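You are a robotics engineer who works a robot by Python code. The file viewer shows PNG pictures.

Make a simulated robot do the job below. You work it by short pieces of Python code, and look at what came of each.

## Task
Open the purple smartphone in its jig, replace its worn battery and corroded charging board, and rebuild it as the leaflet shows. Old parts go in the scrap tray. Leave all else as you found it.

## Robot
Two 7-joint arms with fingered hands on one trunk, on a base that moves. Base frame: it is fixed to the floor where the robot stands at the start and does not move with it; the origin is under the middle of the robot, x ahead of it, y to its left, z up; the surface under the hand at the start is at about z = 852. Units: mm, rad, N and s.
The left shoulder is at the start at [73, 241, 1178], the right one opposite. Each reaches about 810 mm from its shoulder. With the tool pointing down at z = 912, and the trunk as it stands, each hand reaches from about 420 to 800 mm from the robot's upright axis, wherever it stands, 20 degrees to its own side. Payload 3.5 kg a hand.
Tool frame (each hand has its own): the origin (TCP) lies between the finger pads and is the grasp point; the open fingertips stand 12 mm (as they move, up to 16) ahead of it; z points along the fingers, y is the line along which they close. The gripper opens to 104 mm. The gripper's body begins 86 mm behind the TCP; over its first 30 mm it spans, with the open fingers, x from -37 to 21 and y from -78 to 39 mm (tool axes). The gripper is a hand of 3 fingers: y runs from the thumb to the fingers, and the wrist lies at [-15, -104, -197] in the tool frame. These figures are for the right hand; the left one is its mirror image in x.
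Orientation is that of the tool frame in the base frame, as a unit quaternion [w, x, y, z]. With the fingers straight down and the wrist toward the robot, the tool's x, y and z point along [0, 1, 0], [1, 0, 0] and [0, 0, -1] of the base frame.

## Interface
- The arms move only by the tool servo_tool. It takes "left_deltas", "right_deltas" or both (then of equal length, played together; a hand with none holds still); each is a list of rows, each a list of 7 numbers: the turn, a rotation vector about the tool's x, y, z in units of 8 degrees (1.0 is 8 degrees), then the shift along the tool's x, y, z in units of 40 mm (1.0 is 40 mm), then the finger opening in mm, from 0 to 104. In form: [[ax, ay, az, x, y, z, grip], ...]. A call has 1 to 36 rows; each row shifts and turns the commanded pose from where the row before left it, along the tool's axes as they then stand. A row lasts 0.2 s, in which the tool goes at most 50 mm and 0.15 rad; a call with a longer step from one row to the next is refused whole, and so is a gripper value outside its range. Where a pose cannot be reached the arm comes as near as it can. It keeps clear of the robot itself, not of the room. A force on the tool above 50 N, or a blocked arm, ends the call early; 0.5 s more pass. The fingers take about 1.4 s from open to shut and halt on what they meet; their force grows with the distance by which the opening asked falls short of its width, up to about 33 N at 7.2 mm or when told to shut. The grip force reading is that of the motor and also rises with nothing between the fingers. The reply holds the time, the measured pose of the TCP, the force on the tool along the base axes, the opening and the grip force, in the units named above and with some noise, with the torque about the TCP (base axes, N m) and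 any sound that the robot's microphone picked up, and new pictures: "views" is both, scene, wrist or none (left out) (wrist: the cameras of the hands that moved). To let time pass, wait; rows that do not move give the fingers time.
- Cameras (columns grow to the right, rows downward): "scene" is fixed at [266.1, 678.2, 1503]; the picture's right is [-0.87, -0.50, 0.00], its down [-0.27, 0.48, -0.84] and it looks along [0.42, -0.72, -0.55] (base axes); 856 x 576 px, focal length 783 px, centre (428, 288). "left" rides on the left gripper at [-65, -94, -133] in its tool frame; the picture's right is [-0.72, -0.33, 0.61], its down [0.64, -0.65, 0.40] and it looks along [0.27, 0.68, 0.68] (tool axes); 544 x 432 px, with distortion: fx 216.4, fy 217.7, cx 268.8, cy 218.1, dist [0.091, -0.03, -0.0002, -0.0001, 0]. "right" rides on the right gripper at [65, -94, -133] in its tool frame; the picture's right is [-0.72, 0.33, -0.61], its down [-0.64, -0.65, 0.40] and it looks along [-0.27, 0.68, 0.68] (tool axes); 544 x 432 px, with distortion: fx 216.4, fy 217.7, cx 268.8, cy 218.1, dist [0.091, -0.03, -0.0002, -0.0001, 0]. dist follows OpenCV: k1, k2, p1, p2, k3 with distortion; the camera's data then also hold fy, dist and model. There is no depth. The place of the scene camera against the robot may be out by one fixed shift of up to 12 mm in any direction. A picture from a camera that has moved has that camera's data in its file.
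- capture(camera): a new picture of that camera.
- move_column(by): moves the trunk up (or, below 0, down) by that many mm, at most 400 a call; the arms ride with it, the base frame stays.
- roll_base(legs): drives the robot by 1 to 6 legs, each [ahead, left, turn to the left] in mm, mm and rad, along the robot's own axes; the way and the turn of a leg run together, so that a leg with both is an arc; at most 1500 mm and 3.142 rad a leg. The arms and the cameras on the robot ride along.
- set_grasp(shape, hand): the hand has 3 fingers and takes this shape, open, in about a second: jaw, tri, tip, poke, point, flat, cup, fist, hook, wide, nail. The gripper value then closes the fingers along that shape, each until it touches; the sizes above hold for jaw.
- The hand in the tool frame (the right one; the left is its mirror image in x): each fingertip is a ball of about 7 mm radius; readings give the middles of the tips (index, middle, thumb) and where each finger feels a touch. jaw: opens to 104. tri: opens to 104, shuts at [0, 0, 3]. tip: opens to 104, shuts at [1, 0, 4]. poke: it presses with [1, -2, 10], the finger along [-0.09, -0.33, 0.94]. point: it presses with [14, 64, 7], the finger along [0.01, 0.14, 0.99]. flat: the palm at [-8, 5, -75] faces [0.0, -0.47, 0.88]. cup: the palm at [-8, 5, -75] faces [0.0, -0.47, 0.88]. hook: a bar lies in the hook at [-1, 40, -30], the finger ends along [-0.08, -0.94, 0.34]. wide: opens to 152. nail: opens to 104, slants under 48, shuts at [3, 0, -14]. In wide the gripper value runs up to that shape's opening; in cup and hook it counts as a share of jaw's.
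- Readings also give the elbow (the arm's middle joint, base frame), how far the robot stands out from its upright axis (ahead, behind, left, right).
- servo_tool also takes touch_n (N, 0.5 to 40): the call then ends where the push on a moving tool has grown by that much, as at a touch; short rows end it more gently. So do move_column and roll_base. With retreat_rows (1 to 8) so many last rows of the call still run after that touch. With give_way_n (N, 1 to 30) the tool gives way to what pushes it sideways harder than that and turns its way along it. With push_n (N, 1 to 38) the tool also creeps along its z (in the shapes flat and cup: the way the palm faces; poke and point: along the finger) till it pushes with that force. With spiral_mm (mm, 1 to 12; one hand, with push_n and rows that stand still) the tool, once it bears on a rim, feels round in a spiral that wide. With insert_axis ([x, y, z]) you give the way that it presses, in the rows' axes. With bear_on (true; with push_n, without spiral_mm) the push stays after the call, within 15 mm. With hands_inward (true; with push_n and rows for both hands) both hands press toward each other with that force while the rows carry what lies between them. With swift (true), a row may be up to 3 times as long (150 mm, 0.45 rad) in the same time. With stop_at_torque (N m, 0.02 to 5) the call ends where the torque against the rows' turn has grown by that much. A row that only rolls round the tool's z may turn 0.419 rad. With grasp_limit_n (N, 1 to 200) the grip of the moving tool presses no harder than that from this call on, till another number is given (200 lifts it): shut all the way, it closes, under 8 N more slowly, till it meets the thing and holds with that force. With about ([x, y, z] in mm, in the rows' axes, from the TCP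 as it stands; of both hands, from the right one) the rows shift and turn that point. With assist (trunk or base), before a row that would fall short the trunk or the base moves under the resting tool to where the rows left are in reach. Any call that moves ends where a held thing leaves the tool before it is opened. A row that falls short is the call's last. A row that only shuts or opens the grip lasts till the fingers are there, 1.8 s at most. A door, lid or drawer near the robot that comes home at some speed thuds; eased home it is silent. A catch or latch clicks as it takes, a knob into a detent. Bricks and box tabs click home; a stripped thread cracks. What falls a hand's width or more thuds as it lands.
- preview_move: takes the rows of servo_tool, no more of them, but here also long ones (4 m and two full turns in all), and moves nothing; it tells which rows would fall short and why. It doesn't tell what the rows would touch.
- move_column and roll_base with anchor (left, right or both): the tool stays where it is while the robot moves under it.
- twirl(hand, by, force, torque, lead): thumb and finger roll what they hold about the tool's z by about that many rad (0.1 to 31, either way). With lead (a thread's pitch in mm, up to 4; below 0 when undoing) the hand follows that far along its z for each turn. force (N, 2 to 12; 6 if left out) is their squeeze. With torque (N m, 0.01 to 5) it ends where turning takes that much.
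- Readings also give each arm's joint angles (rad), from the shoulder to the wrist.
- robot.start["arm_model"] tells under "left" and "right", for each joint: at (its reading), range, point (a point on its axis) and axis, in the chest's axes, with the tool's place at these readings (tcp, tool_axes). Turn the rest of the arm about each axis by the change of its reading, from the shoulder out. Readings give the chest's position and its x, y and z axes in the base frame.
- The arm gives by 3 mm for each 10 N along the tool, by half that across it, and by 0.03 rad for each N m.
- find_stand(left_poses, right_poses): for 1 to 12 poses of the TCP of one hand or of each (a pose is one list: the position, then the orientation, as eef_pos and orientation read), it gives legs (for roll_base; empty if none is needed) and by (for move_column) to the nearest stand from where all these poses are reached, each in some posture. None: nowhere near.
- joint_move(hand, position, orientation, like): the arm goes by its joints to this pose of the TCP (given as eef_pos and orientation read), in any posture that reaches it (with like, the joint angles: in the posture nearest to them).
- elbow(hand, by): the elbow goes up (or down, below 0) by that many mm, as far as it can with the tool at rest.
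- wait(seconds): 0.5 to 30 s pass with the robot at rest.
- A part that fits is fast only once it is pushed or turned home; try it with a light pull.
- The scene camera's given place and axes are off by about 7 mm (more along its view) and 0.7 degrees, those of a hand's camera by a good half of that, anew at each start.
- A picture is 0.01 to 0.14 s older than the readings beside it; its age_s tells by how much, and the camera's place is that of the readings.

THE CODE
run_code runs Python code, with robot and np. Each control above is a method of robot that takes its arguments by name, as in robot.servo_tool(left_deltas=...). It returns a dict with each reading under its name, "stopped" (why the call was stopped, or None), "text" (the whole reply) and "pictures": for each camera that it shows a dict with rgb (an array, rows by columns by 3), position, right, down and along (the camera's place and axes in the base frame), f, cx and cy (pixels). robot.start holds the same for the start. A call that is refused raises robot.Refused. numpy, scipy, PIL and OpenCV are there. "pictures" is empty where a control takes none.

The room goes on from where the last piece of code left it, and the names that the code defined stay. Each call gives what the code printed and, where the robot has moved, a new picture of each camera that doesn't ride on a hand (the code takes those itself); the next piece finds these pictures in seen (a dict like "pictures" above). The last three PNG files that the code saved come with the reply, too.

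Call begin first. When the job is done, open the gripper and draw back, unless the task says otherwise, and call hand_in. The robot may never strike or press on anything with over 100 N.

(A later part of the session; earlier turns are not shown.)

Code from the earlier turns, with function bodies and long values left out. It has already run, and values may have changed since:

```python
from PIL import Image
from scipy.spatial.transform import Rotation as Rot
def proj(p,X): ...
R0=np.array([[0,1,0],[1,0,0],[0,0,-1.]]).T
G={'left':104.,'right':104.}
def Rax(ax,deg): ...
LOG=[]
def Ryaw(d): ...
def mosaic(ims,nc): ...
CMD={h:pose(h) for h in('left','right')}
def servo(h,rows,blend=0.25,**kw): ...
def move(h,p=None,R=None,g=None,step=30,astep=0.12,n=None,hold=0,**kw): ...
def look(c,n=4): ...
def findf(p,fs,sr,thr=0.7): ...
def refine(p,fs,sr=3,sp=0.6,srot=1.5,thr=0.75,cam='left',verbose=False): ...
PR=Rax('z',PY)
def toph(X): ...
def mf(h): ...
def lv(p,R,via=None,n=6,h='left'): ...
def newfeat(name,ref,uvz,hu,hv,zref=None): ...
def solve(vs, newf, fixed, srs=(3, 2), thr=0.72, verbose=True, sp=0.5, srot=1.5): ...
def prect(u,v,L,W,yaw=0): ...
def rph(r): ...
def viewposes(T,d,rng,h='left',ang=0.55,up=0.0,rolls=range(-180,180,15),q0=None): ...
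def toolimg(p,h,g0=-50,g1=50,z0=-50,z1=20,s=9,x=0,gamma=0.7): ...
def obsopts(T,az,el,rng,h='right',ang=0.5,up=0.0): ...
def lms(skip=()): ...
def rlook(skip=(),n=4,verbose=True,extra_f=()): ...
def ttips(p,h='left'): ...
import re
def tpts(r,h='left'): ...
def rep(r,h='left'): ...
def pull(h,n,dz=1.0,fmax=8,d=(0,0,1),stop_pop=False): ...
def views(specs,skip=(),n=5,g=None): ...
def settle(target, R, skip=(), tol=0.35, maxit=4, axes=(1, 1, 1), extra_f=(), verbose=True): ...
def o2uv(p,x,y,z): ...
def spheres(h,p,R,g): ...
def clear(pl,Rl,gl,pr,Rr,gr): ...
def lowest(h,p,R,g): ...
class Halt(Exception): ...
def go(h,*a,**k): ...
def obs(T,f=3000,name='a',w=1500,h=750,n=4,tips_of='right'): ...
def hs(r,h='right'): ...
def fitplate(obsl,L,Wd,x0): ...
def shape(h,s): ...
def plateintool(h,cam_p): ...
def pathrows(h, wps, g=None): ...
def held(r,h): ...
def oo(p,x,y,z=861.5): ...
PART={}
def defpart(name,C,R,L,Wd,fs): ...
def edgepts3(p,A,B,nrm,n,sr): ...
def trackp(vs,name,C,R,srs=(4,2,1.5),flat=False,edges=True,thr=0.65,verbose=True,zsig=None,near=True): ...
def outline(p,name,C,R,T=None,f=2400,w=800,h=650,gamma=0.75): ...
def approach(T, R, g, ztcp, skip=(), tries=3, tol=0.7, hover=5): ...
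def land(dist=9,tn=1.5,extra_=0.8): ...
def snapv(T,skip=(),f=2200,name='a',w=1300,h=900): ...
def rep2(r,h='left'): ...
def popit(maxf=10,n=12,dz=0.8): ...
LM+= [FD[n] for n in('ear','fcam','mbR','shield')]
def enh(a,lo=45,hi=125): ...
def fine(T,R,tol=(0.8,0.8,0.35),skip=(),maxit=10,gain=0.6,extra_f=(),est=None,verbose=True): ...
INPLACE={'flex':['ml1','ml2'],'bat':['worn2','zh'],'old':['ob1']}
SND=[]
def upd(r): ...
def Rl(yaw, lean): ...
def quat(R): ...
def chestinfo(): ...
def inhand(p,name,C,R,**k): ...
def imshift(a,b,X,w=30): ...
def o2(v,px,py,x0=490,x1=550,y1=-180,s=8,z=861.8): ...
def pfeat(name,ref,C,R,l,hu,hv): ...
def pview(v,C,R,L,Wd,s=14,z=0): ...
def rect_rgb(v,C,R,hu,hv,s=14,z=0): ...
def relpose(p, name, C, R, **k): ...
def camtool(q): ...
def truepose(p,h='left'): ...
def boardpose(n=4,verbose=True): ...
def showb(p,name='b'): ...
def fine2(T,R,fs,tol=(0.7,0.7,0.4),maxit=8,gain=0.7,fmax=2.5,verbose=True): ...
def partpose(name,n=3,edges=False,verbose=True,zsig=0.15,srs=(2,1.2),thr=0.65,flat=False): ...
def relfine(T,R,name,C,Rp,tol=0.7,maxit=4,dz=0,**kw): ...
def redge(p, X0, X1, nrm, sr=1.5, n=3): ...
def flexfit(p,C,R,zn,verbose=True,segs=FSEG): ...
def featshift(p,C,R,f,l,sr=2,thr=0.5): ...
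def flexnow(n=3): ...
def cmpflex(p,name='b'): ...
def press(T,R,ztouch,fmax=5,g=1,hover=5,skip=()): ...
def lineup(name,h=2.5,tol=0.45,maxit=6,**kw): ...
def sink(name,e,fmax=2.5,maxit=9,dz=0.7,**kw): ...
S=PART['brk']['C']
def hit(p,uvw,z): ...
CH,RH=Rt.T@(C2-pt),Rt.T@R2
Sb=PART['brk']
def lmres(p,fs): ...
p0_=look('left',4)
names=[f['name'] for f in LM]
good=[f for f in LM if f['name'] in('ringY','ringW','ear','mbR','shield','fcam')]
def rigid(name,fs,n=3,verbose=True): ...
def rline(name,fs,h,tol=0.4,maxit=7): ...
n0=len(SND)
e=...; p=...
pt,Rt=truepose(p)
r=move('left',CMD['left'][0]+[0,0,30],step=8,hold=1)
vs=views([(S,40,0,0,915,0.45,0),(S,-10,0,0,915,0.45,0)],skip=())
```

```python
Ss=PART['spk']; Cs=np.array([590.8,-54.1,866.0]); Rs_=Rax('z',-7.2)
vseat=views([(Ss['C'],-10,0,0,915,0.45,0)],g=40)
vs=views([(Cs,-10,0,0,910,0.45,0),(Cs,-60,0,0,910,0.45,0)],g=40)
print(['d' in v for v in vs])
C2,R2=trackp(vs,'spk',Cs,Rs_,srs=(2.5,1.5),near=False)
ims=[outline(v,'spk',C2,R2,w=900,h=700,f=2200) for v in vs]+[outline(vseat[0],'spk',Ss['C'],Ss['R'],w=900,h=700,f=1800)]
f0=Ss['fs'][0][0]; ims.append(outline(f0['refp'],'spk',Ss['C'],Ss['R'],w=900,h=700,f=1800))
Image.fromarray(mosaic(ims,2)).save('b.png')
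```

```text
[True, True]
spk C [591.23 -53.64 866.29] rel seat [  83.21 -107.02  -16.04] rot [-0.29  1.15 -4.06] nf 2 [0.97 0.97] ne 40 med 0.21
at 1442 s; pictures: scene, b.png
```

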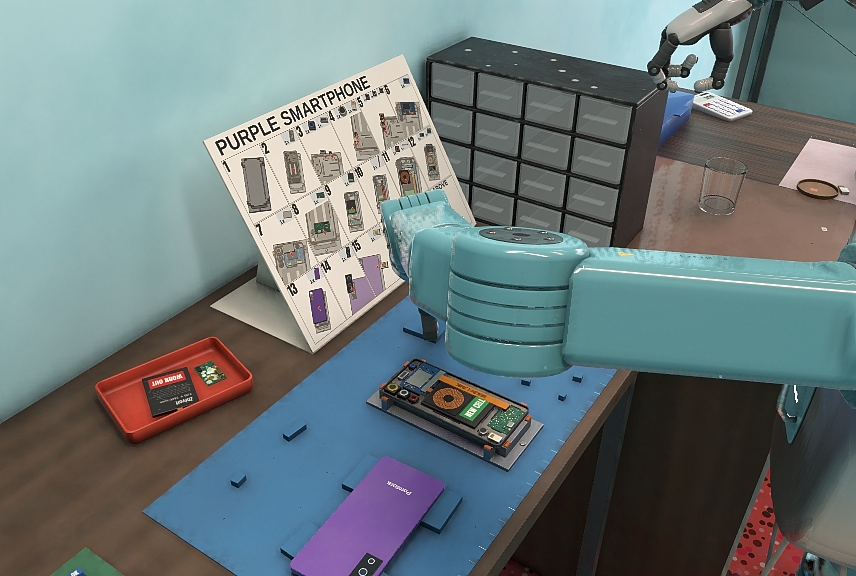

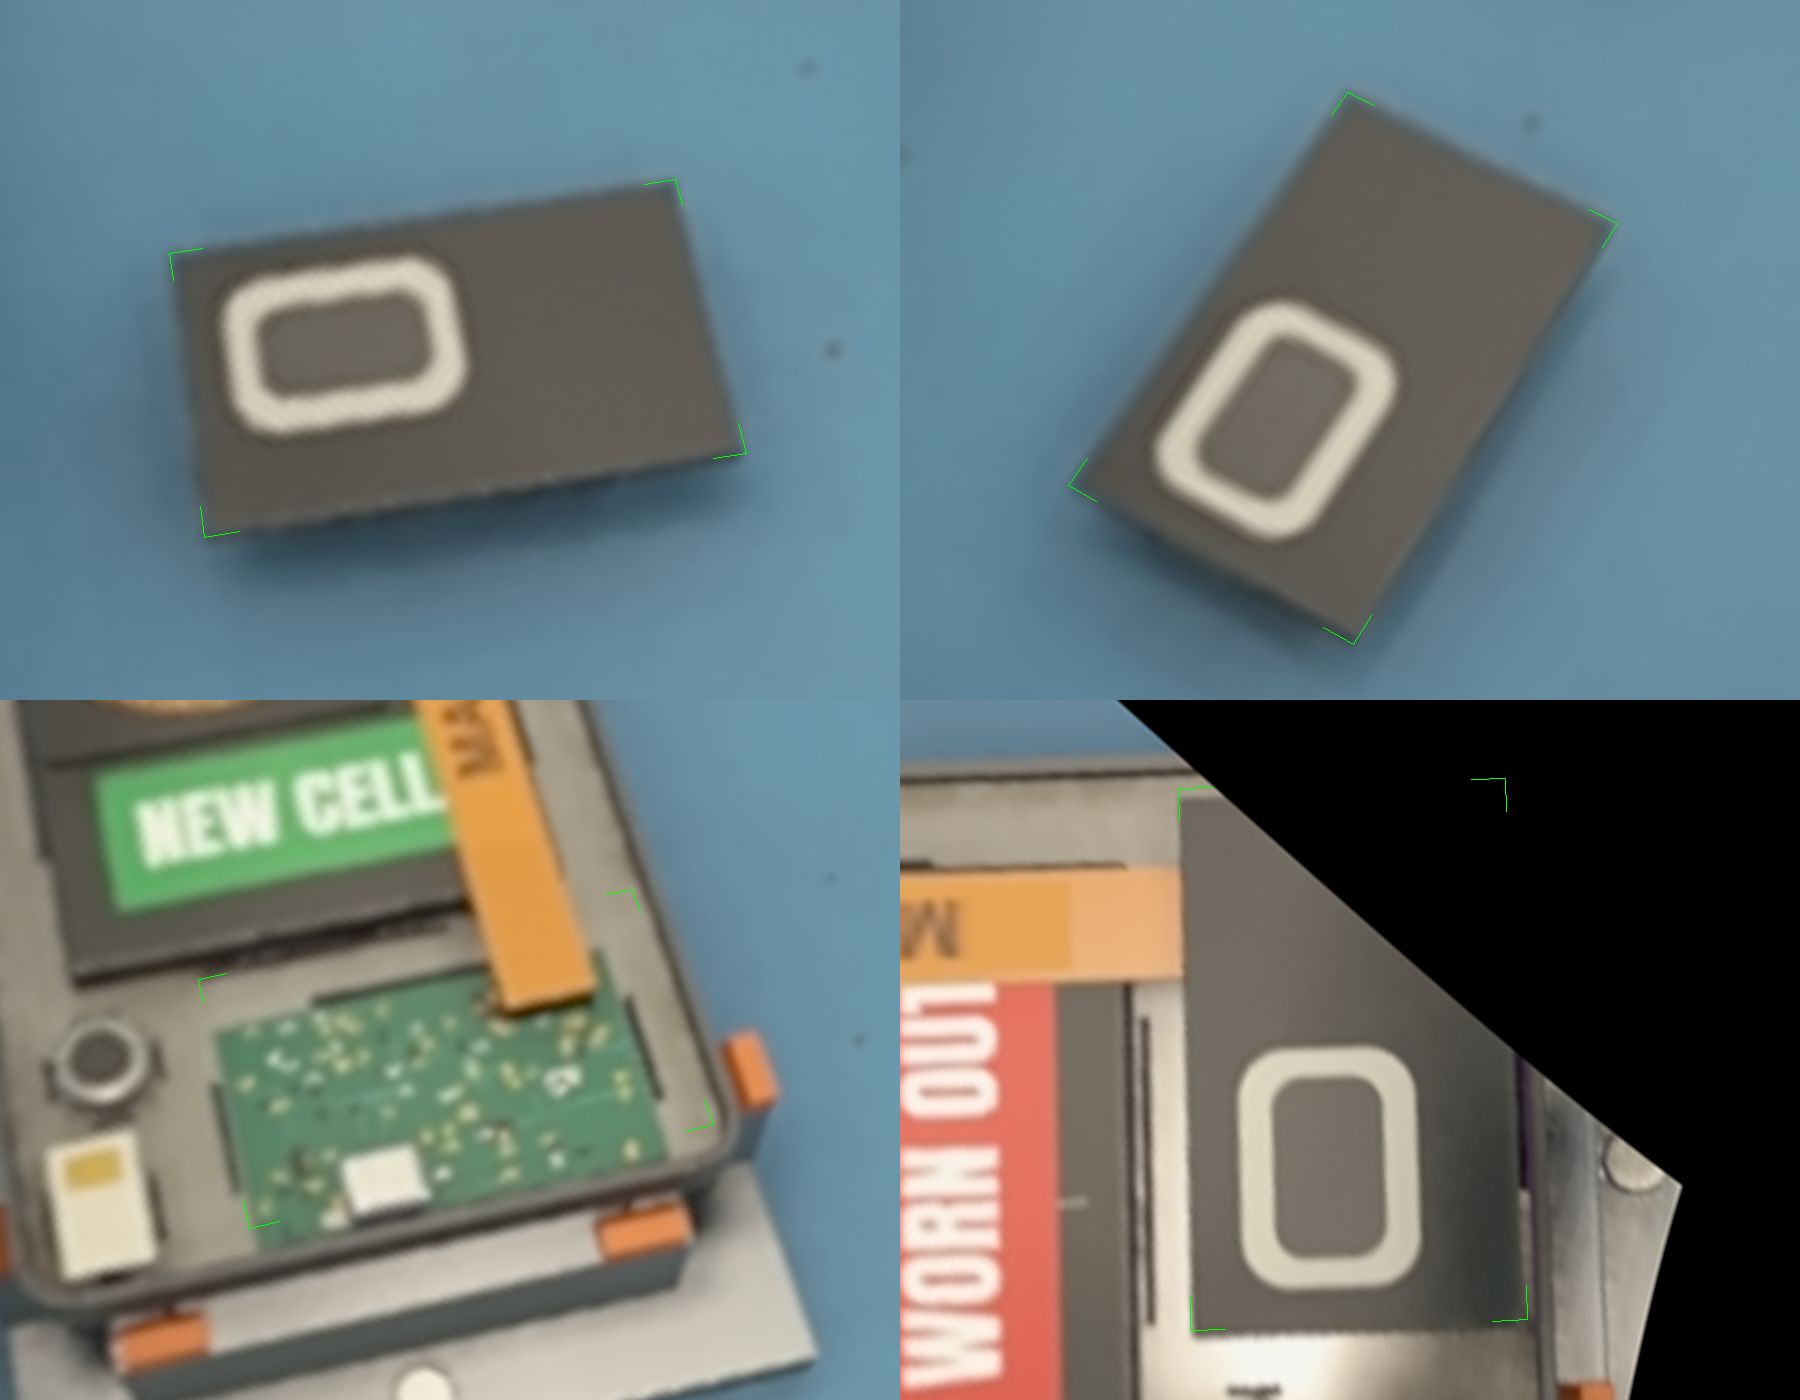

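```python
Cs,Rs_=C2.copy(),R2.copy()
def gl(t,k):
    m=re.search(r'^'+re.escape(k)+r': (.*)$',t,re.M); return m.group(1) if m else None
rowsL=[]
for i,t in enumerate(LOG):
    try:
        pos=np.array(eval(gl(t,'left_eef_pos'))); gap=float(gl(t,'left_finger_gap')); ff=float(gl(t,'left_finger_force'))
    except Exception: continue
    tl=[l for l in t.split('\n') if 'touch' in l and l.startswith('left')]
    if (np.linalg.norm(pos[:2]-[515,58.5])<6 or np.linalg.norm(pos[:2]-[592,-53])<6) and 20<gap<40 and float(gl(t,'time_s'))<900:
        rowsL.append((i,gl(t,'time_s'),pos,gap,ff,gl(t,'left_mean force'),tl[0].split(':',1)[1] if tl else '',gl(t,'heard')))
for r_ in rowsL[:60]: print(*r_)
```

```text
409 683.6 [514.8  61.8 904.1] 29.4 0.0 [-0.06, 0.25, 0.25]  None
410 685.3 [516.7  62.3 879.4] 29.4 0.0 [0.05, -0.16, -0.25]  None
411 686.0 [514.1  62.8 877. ] 29.4 0.0 [-0.05, 0.14, 0.5]  None
412 686.7 [515.9  61.6 878.2] 29.4 0.0 [0.56, -0.22, 0.3]  None
413 689.6 [515.8  61.8 872.7] 30.2 0.0 None  [[-5.1, 19.0, -7.0], -, -] None
414 690.7 [516.   61.7 872.7] 30.3 0.0 [-0.38, 0.0, 0.53]  [[-5.1, 19.1, -7.5], -, -] None
415 692.2 [515.7  61.5 873. ] 23.2 12.3 [-0.91, 0.15, 1.22]  [[2.2, 14.6, -8.3], -, [2.5, -15.0, -6.9]] None
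416 692.9 [515.7  61.5 873. ] 23.2 11.9 [-0.94, 0.83, 0.53]  [[2.2, 14.2, -8.1], -, [2.3, -15.3, -7.0]] None
417 693.6 [515.6  61.5 873. ] 23.1 12.0 [-0.73, 0.28, 0.01]  [[2.1, 14.4, -7.9], -, [2.1, -15.0, -6.7]] None
418 694.3 [514.8  60.8 873.9] 22.7 11.9 [0.46, -0.83, -2.42]  [[1.9, 13.9, -7.4], -, [1.9, -14.9, -7.1]] None
419 695.0 [514.7  60.8 873.9] 22.7 11.5 [1.64, 1.22, -2.01]  [[1.3, 14.5, -6.7], -, [1.7, -14.5, -6.8]] None
420 695.7 [514.8  60.8 874.2] 22.6 12.2 [0.78, 0.48, -4.91]  [[2.8, 14.2, -7.2], -, [2.7, -15.5, -6.7]] None
421 696.4 [514.6  60.7 874.3] 22.3 12.0 [2.17, 0.37, -5.5]  [[1.7, 14.9, -6.7], -, [1.3, -14.2, -7.5]] None
422 697.1 [515.4  61.9 874.6] 21.9 11.9 [0.09, 1.61, -7.47]  [[2.9, 14.0, -7.0], -, [1.9, -15.4, -7.7]] None
423 697.9 [515.7  60.1 877.8] 22.6 11.9 [0.2, -0.17, -0.25]  [[1.6, 13.2, -8.4], -, [1.3, -14.8, -6.8]] pop
424 698.6 [517.2  60.9 881.8] 22.6 11.8 None  [[1.7, 13.9, -8.2], -, [1.4, -14.4, -6.5]] None
425 702.1 [592.3 -50.7 862.2] 22.7 11.9 None  [[1.8, 14.3, -7.5], -, [0.9, -14.9, -7.1]] None
426 703.8 [592.1 -52.7 858.1] 22.7 11.7 None  [[2.3, 13.4, -9.0], -, [1.0, -14.8, -7.2]] None
427 705.4 [592.2 -52.7 858.1] 31.6 0.0 [0.07, 0.13, 0.05]  None
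428 707.0 [592.2 -51.  904.4] 31.6 0.0 None  None
at 1442 s; pictures: none, as the robot has not moved
```

```python
yaw=Rot.from_matrix(Rs_).as_euler('xyz',degrees=True)[2]; Rg=Ryaw(yaw); print(yaw)
Cs[2]=866.2
T=Cs-Rg@np.array([-2,-0.4,0]); T[2]=857.2
go('left',T+[0,0,40],Rg,g=32,step=20,hold=1); go('left',T+[0,0,7],step=8,hold=2)
def relfine2(T,R,name,C,Rp,tol=(0.7,0.7,0.4),maxit=6,fs=None,**kw):
    for k in range(maxit+1):
        p=refine(look('left',3),lms() if fs is None else fs,sr=3); C2,R2=trackp([p],name,C,Rp,flat=True,verbose=False,**kw)
        pt=truepose(p)[0]-(C2-C); e=T-pt; el=R.T@e; print('  e',el,'shift',(C2-C)[:2],'lm' if 'd' in p else '--')
        if np.all(np.abs(el)<tol) or k==maxit: return p
        r=go('left',CMD['left'][0]+e*.7,hold=2,blend=0)
        if np.linalg.norm(r['left_mean force'])>2: rep2(r); return p
p=relfine2(T+[0,0,6],Rg,'spk',Cs,Rs_,tol=(1,0.8,1),srs=(2.5,1.5),edges=False)
r=move('left',CMD['left'][0]+[0,0,-5],step=1.5,hold=2,blend=0); rep2(r)
p=relfine2(T,Rg,'spk',Cs,Rs_,tol=(1.2,0.8,0.35),srs=(2.5,1.5),edges=False)
Image.fromarray(outline(p,'spk',Cs,Rs_,w=1200,h=900,f=2000)).save('b.png')
```

```text
-7.759856127802865
  e [0.46 1.34 0.11] shift [ 0.29 -0.26] lm
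  e [-0.51  0.08  0.02] shift [ 0.19 -0.32] lm
t 1447.9 [  20.5  -114.01  859.5 ] F [-0.   0.2  0.1] gap 32.4 gf 0.0 [] []
  e [-0.86 -0.33  2.18] shift [ 0.38 -0.46] lm
  e [-0.23 -1.09 -0.17] shift [ 0.2  -0.28] lm
  e [ 0.42 -0.29 -0.09] shift [ 0.22 -0.28] lm
at 1449 s; pictures: scene, b.png
```

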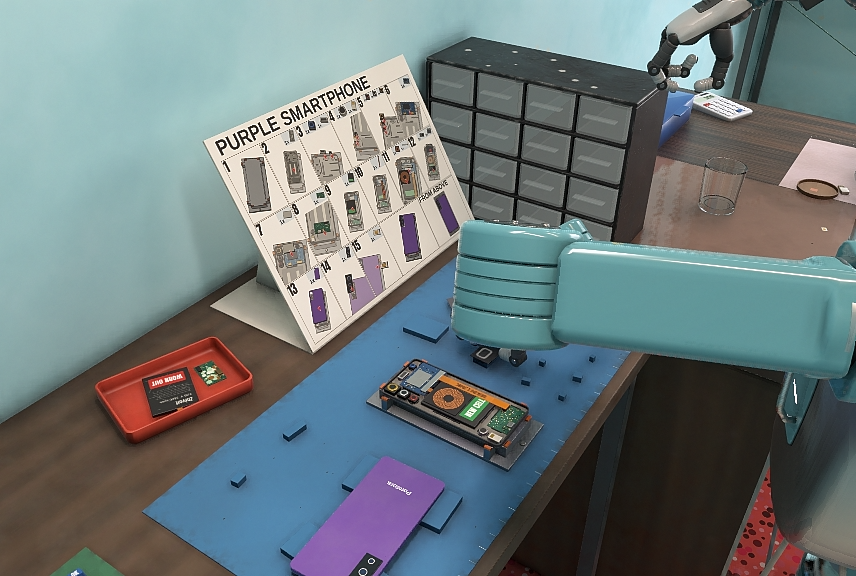

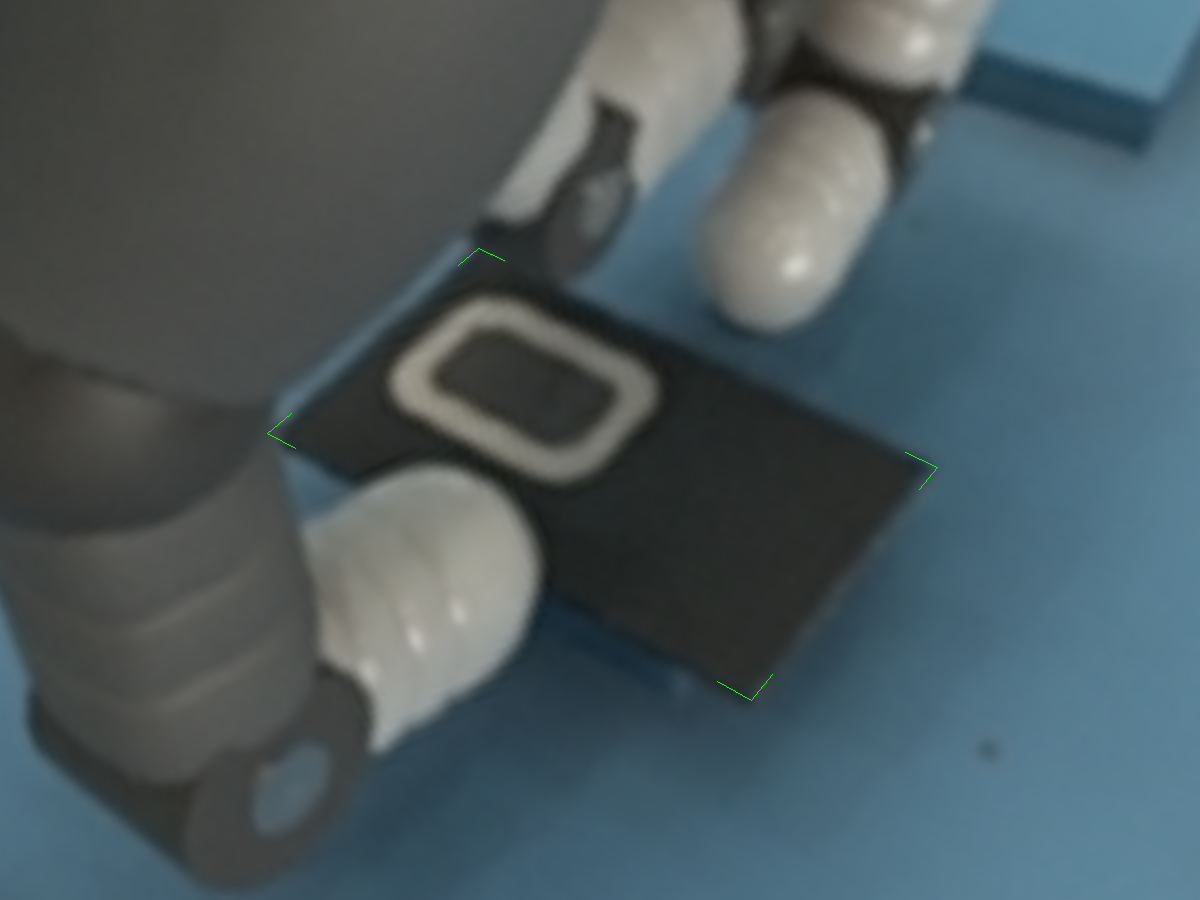

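```python
p_before=p
r=move('left',g=10,hold=3,blend=0,grasp_limit_n=8); rep2(r); print(r['left_fingertips'])
p=rlook(); pt,Rt=truepose(p); print(pt)
C2,R2=trackp([p],'spk',Cs,Rs_,srs=(2.5,1.2),flat=True,edges=True)
Image.fromarray(outline(p,'spk',C2,R2,w=1200,h=900,f=2000)).save('b.png'); print(Rt.T@(C2-pt))
```

```text
t 1451.1 [  20.23 -116.04  858.7 ] F [-0.2 -0.1  0.8] gap 22.8 gf 7.7 [('idx', [2.0, 14.1, -7.3]), ('thb', [1.1, -15.4, -7.0])] []
[[-2.8, 19.2, -13.3], [9.6, -3.5, -57.3], [-2.9, -21.4, -15.0]]
['13', '14', 'p14', 'p7', 'p8', 'ml1', 'ml2', 'coil'] d [ 0.51  0.27 -0.2   0.2   0.34  0.38] rms 0.061764858018425364
[592.25 -52.66 858.8 ]
spk C [592.13 -54.43 866.2 ] rel seat [  84.16 -107.76  -16.13] rot [-0.29  1.15 -2.6 ] nf 1 [0.86] ne 28 med 0.35
[-1.8   0.17 -7.39]
at 1451 s; pictures: scene, b.png
```

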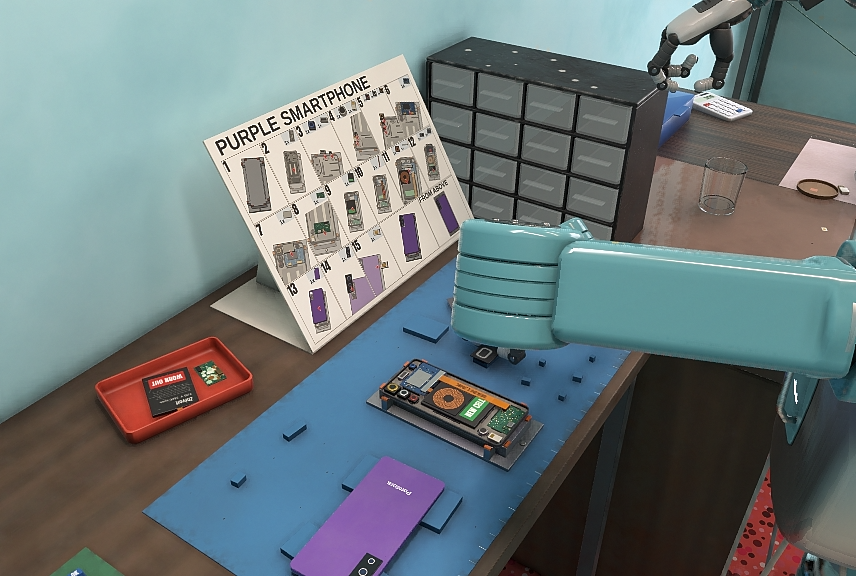

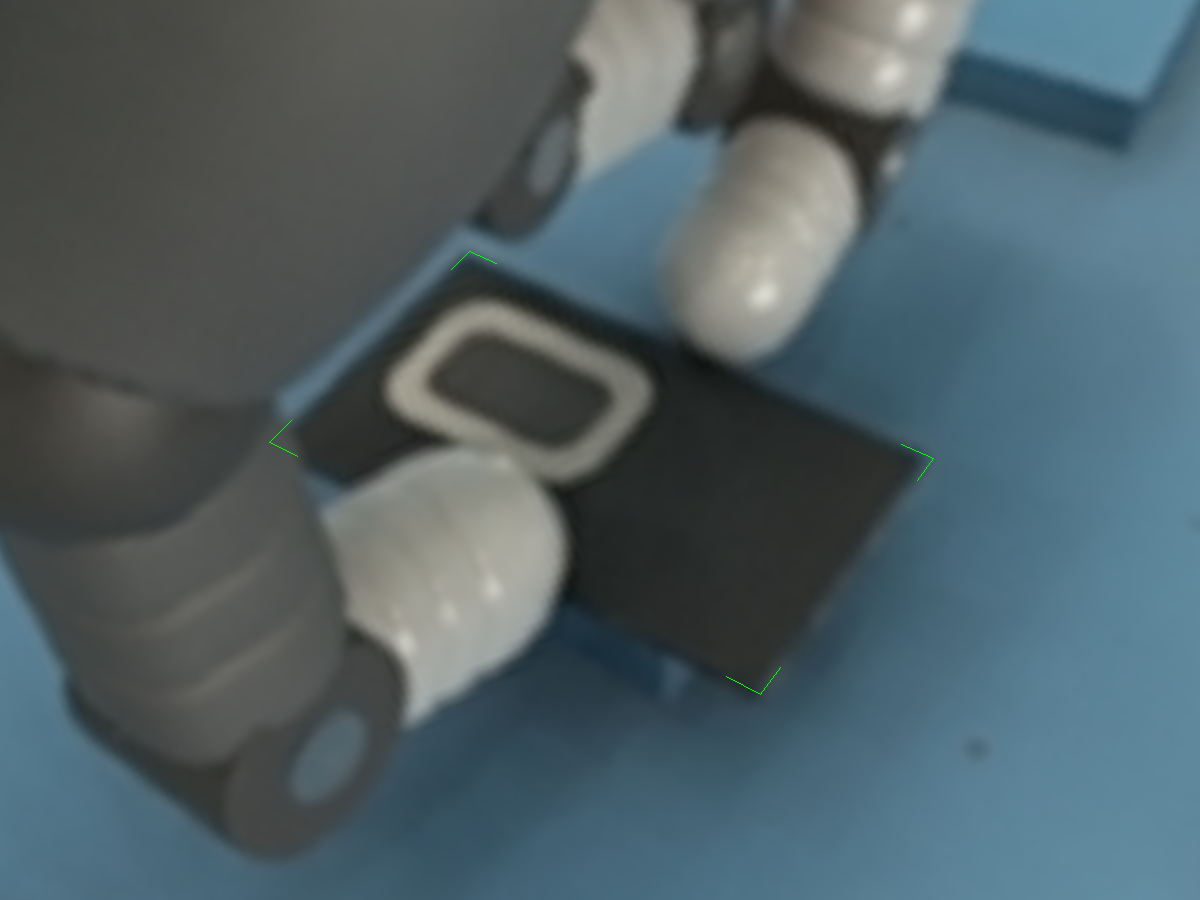

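```python
p=rlook(n=8,verbose=False); pt,Rt=truepose(p)
C2,R2=trackp([p],'spk',C2,R2,srs=(2,1.2,1.2),edges=True); print(Rt.T@(C2-pt))
Xc=C2.copy(); pa=p
r=move('left',CMD['left'][0]+[0,0,5],step=1.5,hold=2,blend=0); rep2(r)
p=rlook(n=8,verbose=False); pt2,Rt2=truepose(p); print(pt2-pt, imshift(pa,p,C2+R2@[2,10,0]))
C3,R3=trackp([p],'spk',pt2+Rt2@Rt.T@(C2-pt),Rt2@Rt.T@R2,srs=(2,1.2,1.2),edges=True); print(Rt2.T@(C3-pt2))
Image.fromarray(outline(p,'spk',C3,R3,w=1200,h=900,f=2400,gamma=0.55)).save('b.png')
```

```text
spk C [592.88 -53.89 864.99] rel seat [  84.87 -107.17  -17.34] rot [ 0.34 -0.46 -2.07] nf 1 [0.86] ne 28 med 0.31
[-1.15  0.83 -6.18]
t 1452.4 [  19.13 -114.5   862.7 ] F [0.4 0.  0. ] gap 22.5 gf 8.1 [('idx', [2.3, 13.6, -7.6]), ('thb', [1.3, -15.1, -7.1])] []
[-0.23  0.68  2.53] [0.06 0.12 0.99]
spk C [593.61 -53.15 866.75] rel seat [  85.55 -106.38  -15.58] rot [ 0.89  1.1  -1.34] nf 1 [0.86] ne 26 med 0.36
[-0.94  1.77 -5.42]
at 1452 s; pictures: scene, b.png
```

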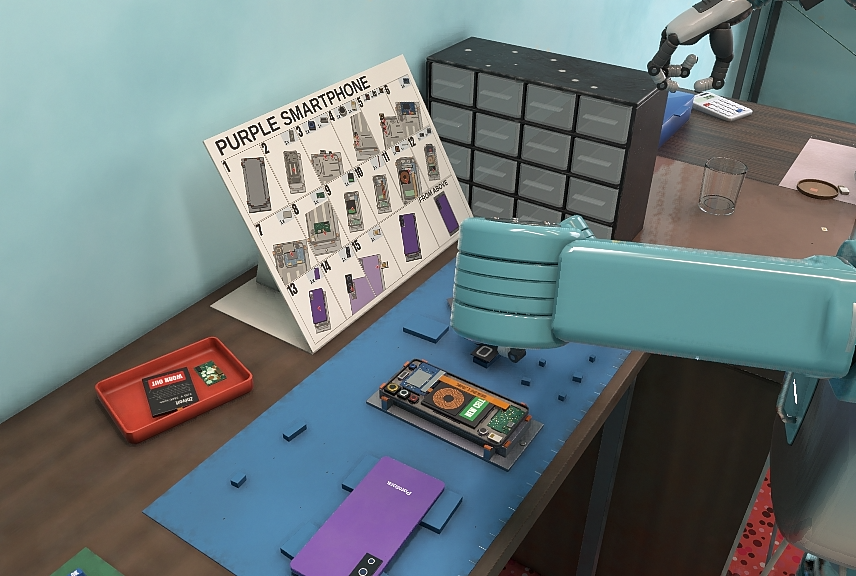

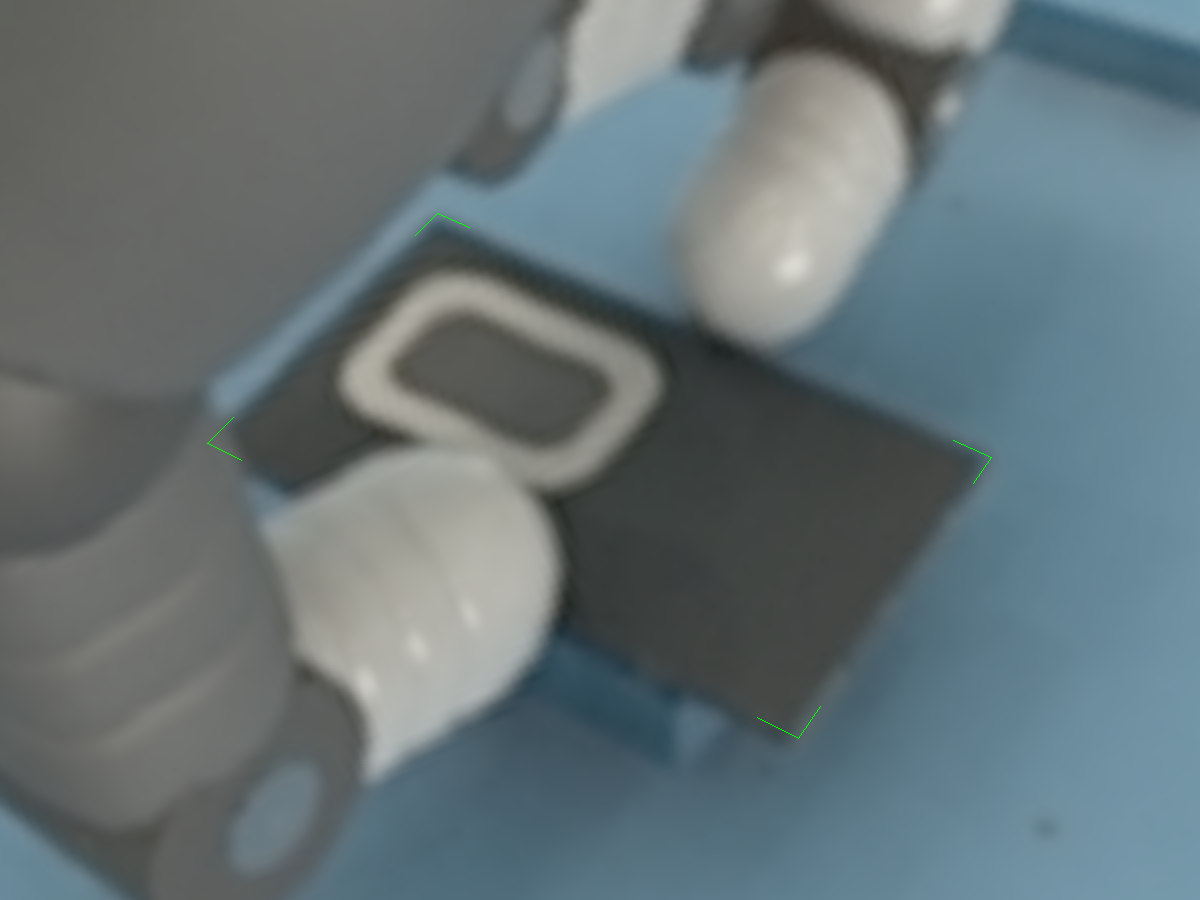

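```python
r=move('left',CMD['left'][0]+[0,0,22],step=4,hold=2,blend=0); rep2(r)
p=rlook(n=8,verbose=False); pt,Rt=truepose(p)
CH=np.array([-2.3,-0.6,-8.4]); RH=R0.T@Rax('z',1.5)
for flat in (True,False):
    C3,R3=trackp([p],'spk',pt+Rt@CH,Rt@RH,srs=(2,1.2,1.2),edges=True,zsig=0.02,flat=flat); print(Rt.T@(C3-pt),Rot.from_matrix(R0@Rt.T@R3).as_euler('xyz',degrees=True))
Image.fromarray(outline(p,'spk',C3,R3,w=1200,h=900,f=2400,gamma=0.55)).save('b.png')
```

```text
t 1454.1 [  19.47 -115.08  884.4 ] F [ 0.4  0.4 -0.2] gap 23.1 gf 8.8 [('idx', [1.9, 13.6, -8.0]), ('thb', [1.5, -15.7, -7.2])] []
spk C [590.4  -54.22 892.85] rel seat [  82.42 -107.66   10.52] rot [-0.11 -0.32 -3.25] nf 1 [0.88] ne 27 med 0.3
[-2.1  -0.84 -8.4 ] [-0.    0.    1.14]
spk C [590.32 -54.15 892.85] rel seat [  82.34 -107.59   10.52] rot [-0.4  -0.76 -3.42] nf 1 [0.88] ne 27 med 0.24
[-2.03 -0.93 -8.4 ] [-0.29 -0.43  0.97]
at 1454 s; pictures: scene, b.png
```

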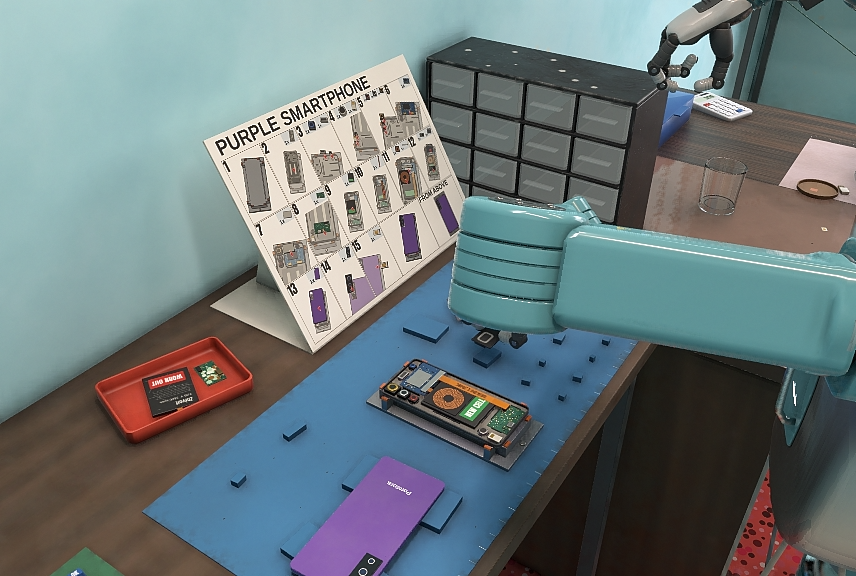

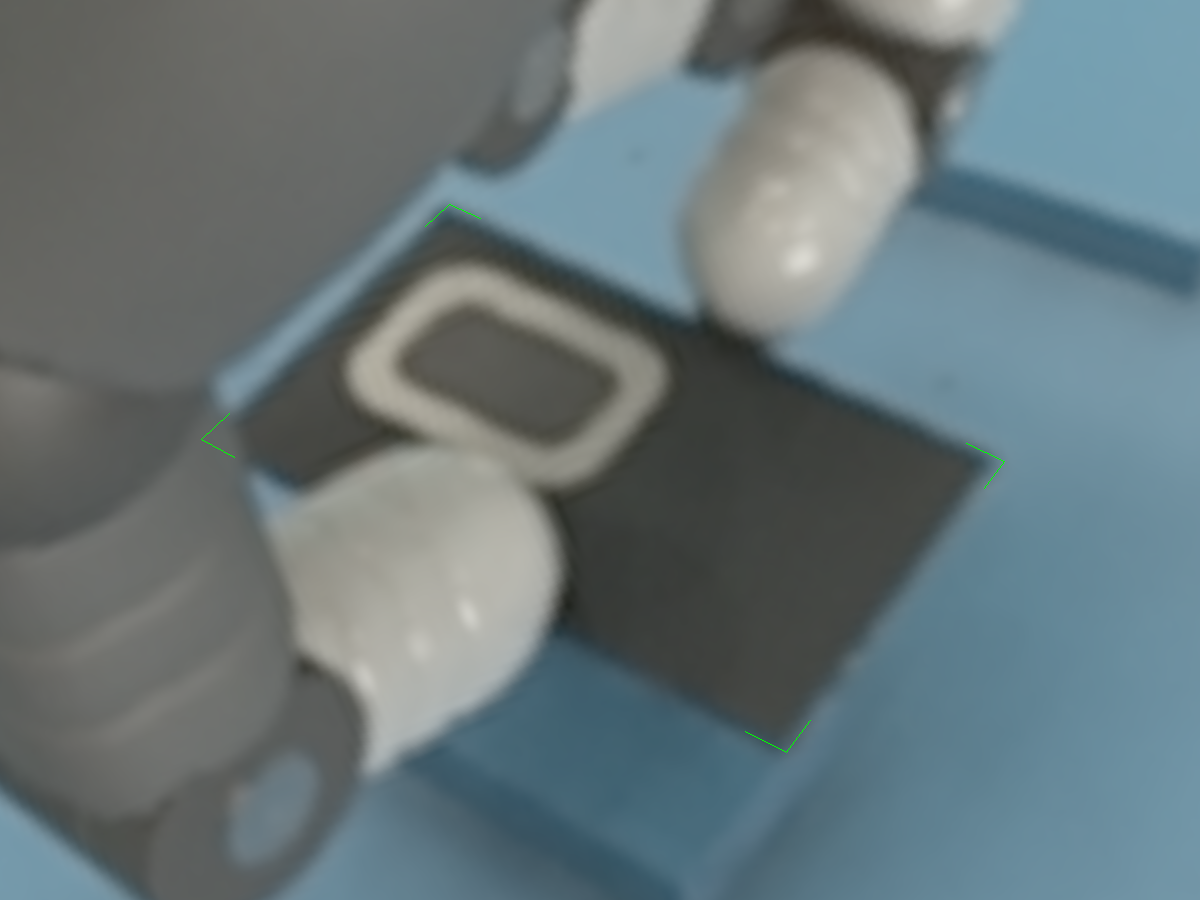

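```python
CH,RH=Rt.T@(C3-pt),R0.T@Rax('z',1.0)
Rs=Ss['R']@RH.T; Ts=Ss['C']-Rs@CH; print(Ts)
p0=CMD['left'][0]
rows=pathrows('left',[([p0[0],p0[1],893],None,3),([Ts[0],Ts[1],893],Rs,14),(Ts+[0,0,9],Rs,5)])
r=servo('left',rows+[[0]*6+[G['left']]]*2); rep2(r)
INPLACE.pop('new',None)
p=rlook(); lmres(p,lms())
p,e,rot,C2,R2=lineup('spk',h=5.5,flat=True,edges=False,tol=0.5)
Image.fromarray(outline(p,'spk',C2,R2,w=1400,h=1000,f=2000)).save('b.png')
```

```text
[516.19  60.48 873.93]
t 1459.1 [-63.89  -6.84 882.5 ] F [-0.1  0.1  0.4] gap 23.1 gf 8.1 [('idx', [2.0, 14.3, -7.5]), ('thb', [1.7, -15.3, -6.9])] []
['13', '14', 'p13', 'p14', 'p7', 'ml1', 'ml2'] d [ 0.27  0.19 -0.03  0.52  1.13  1.42] rms 0.058976827676475746
  clipRF [ 70.58 -41.17 875.74] [ 0.54 -0.06] 0.71
  13 [251.19 -22.49 922.52] [-0.06 -0.06] 0.98
  14 [251.38 -87.75 922.46] [-0.03  0.  ] 0.99
  p13 [232.11 -42.91 889.32] [-0.06 -0.01] 0.97
  p14 [ 234.83 -111.14  893.77] [-0.03  0.13] 0.98
  p7 [269.88 -47.43 954.63] [-0.04 -0.04] 0.98
  ml1 [  1.96 -21.83 880.74] [ 0.13 -0.02] 0.89
  ml2 [-21.   -21.89 880.69] [ 0.06 -0.02] 0.93
tcp [-63.54  -7.39 882.73] rel seat [0.41 0.39 8.81] rot [-0.2  0.1 -0.6] rigid [0.01 0.46 8.81] lm
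tcp [-63.81  -8.95 880.69] rel seat [ 0.77 -0.48  6.76] rot [-0.1  0.  -1.3] rigid [-0.27 -1.1   6.76] lm
tcp [-64.39  -8.18 879.73] rel seat [-0.04  0.06  5.81] rot [-0.2  0.  -1. ] rigid [-0.85 -0.33  5.81] lm
at 1461 s; pictures: scene, b.png
```

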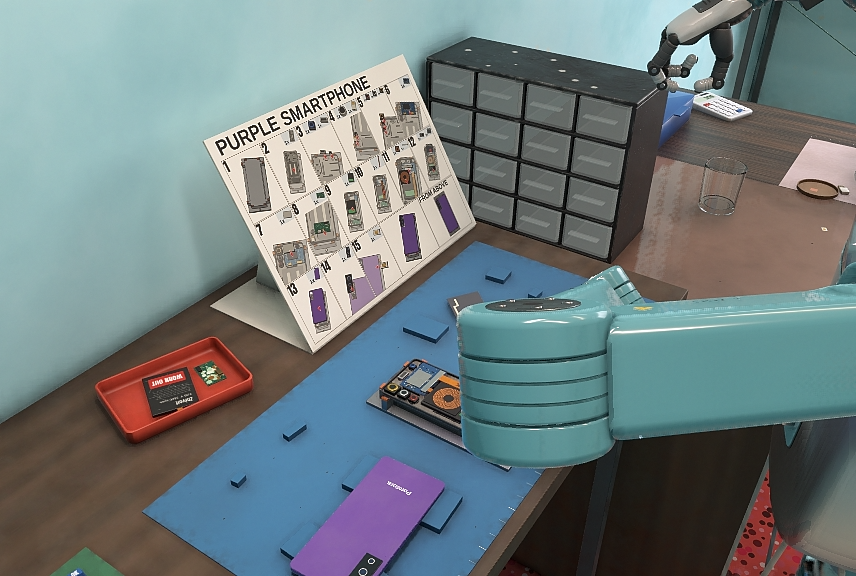

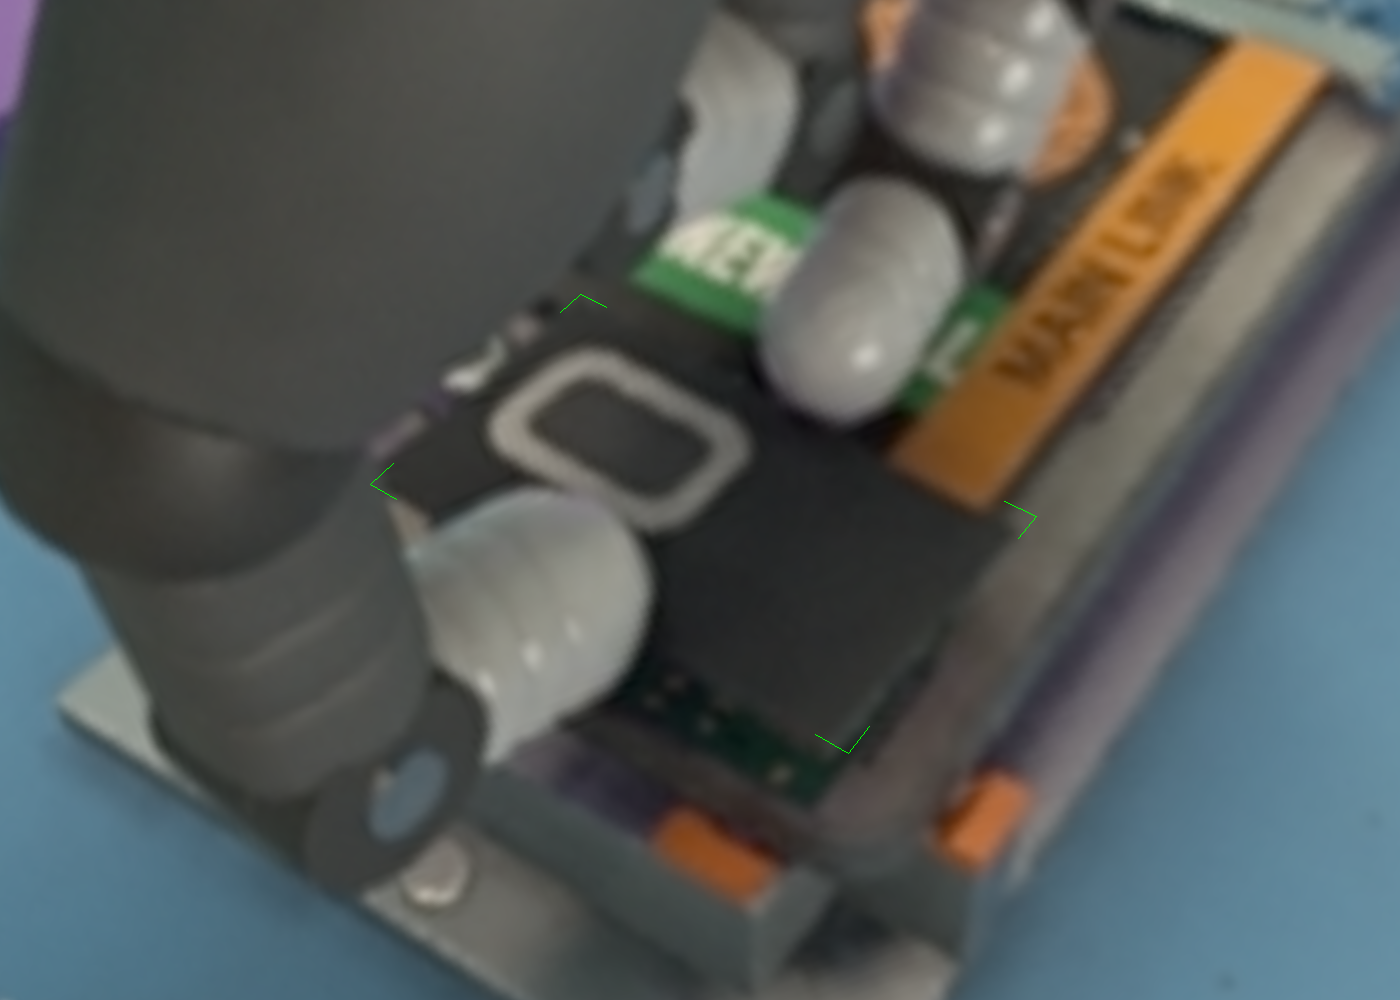

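```python
p,e,rot,C2,R2=sink('spk',e,fmax=2.0,maxit=11,dz=0.7,flat=True,edges=False)
Image.fromarray(outline(p,'spk',Ss['C'],Ss['R'],w=1400,h=1000,f=2400,gamma=0.6)).save('b.png')
```

```text
t 1461.2 [-62.58  -7.05 878.7 ] F [-0.2 -0.5  0.2] gap 22.3 gf 8.3 [('idx', [2.0, 14.2, -7.0]), ('thb', [2.5, -14.5, -7.0])] []
tcp [-63.76  -7.61 878.73] rel seat [0.47 0.5  4.8 ] rot [-0.1  0.  -0.9] rigid [-0.22  0.23  4.8 ] lm
t 1461.9 [-64.89  -6.9  877.7 ] F [-0.2 -0.2 -0.2] gap 22.3 gf 8.2 [('idx', [2.0, 13.6, -6.5]), ('thb', [3.4, -14.8, -7.2])] []
tcp [-64.85  -7.05 877.45] rel seat [-0.64  1.05  3.53] rot [-0.1 -0.  -0.9] rigid [-1.32  0.79  3.53] lm
t 1462.6 [-64.89  -6.9  877.7 ] F [-0.2  0.  -0.2] gap 22.3 gf 7.7 [('idx', [1.5, 13.7, -6.6]), ('thb', [3.1, -14.9, -7.3])] []
tcp [-64.84  -7.07 877.44] rel seat [-0.63  1.04  3.52] rot [-0.1  0.  -0.9] rigid [-1.31  0.77  3.52] lm
t 1463.4 [-64.63  -7.89 878.4 ] F [0.  0.4 0. ] gap 22.4 gf 8.1 [('idx', [2.3, 13.6, -7.2]), ('thb', [3.3, -14.1, -7.0])] []
tcp [-63.78  -8.94 877.53] rel seat [ 0.42 -0.85  3.6 ] rot [-0.   0.  -0.9] rigid [-0.24 -1.1   3.6 ] lm
t 1464.1 [-63.38  -8.51 875.3 ] F [ 0.2  0.2 -0.2] gap 23.0 gf 7.8 [('idx', [2.1, 14.3, -6.3]), ('thb', [2.0, -15.0, -7.6])] []
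tcp [-63.99  -8.93 876.12] rel seat [-0.2  -1.04  2.2 ] rot [-0.   0.  -0.3] rigid [-0.46 -1.09  2.2 ] lm
t 1464.8 [-63.55  -7.42 875.6 ] F [-0.  -0.3 -0. ] gap 23.0 gf 8.0 [('idx', [1.6, 13.7, -6.8]), ('thb', [1.9, -15.0, -7.0])] []
tcp [-64.24  -8.03 875.82] rel seat [-0.46 -0.13  1.89] rot [-0.1 -0.  -0.3] rigid [-0.71 -0.18  1.89] lm
t 1465.5 [-64.45  -7.57 874.2 ] F [ 0.   0.2 -0.2] gap 23.0 gf 7.9 [('idx', [1.7, 13.4, -7.6]), ('thb', [1.9, -14.2, -7.2])] []
tcp [-64.49  -8.01 874.62] rel seat [-0.7  -0.11  0.7 ] rot [-0.1  0.  -0.3] rigid [-0.95 -0.17  0.7 ] lm
t 1466.2 [-63.45  -7.51 874.  ] F [-0.4  0.2  0. ] gap 23.0 gf 8.8 [('idx', [1.5, 13.9, -6.8]), ('thb', [1.8, -14.6, -7.5])] []
tcp [-63.75  -7.5  874.71] rel seat [0.03 0.38 0.78] rot [-0.1  0.1 -0.3] rigid [-0.2   0.35  0.78] lm
t 1466.9 [-63.45  -7.51 873.8 ] F [0.2 0.2 1.9] gap 23.0 gf 8.0 [('idx', [2.1, 14.1, -7.3]), ('thb', [2.2, -15.4, -6.7])] []
tcp [-63.69  -7.49 874.52] rel seat [0.24 0.48 0.59] rot [-0.1  0.1 -0.5] rigid [-0.15  0.35  0.59] lm
   >> 1467.6 heard: snap
t 1467.6 [-65.01  -8.21 873.8 ] F [0.  0.1 4.4] gap 23.5 gf 7.8 [('idx', [2.1, 14.4, -8.3]), ('thb', [2.6, -15.6, -7.1])] ['heard: snap']
tcp [-64.4   -8.21 874.27] rel seat [-0.13 -0.04  0.35] rot [-0.1  0.  -0.9] rigid [-0.86 -0.36  0.35] lm
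at 1468 s; pictures: scene, b.png
```

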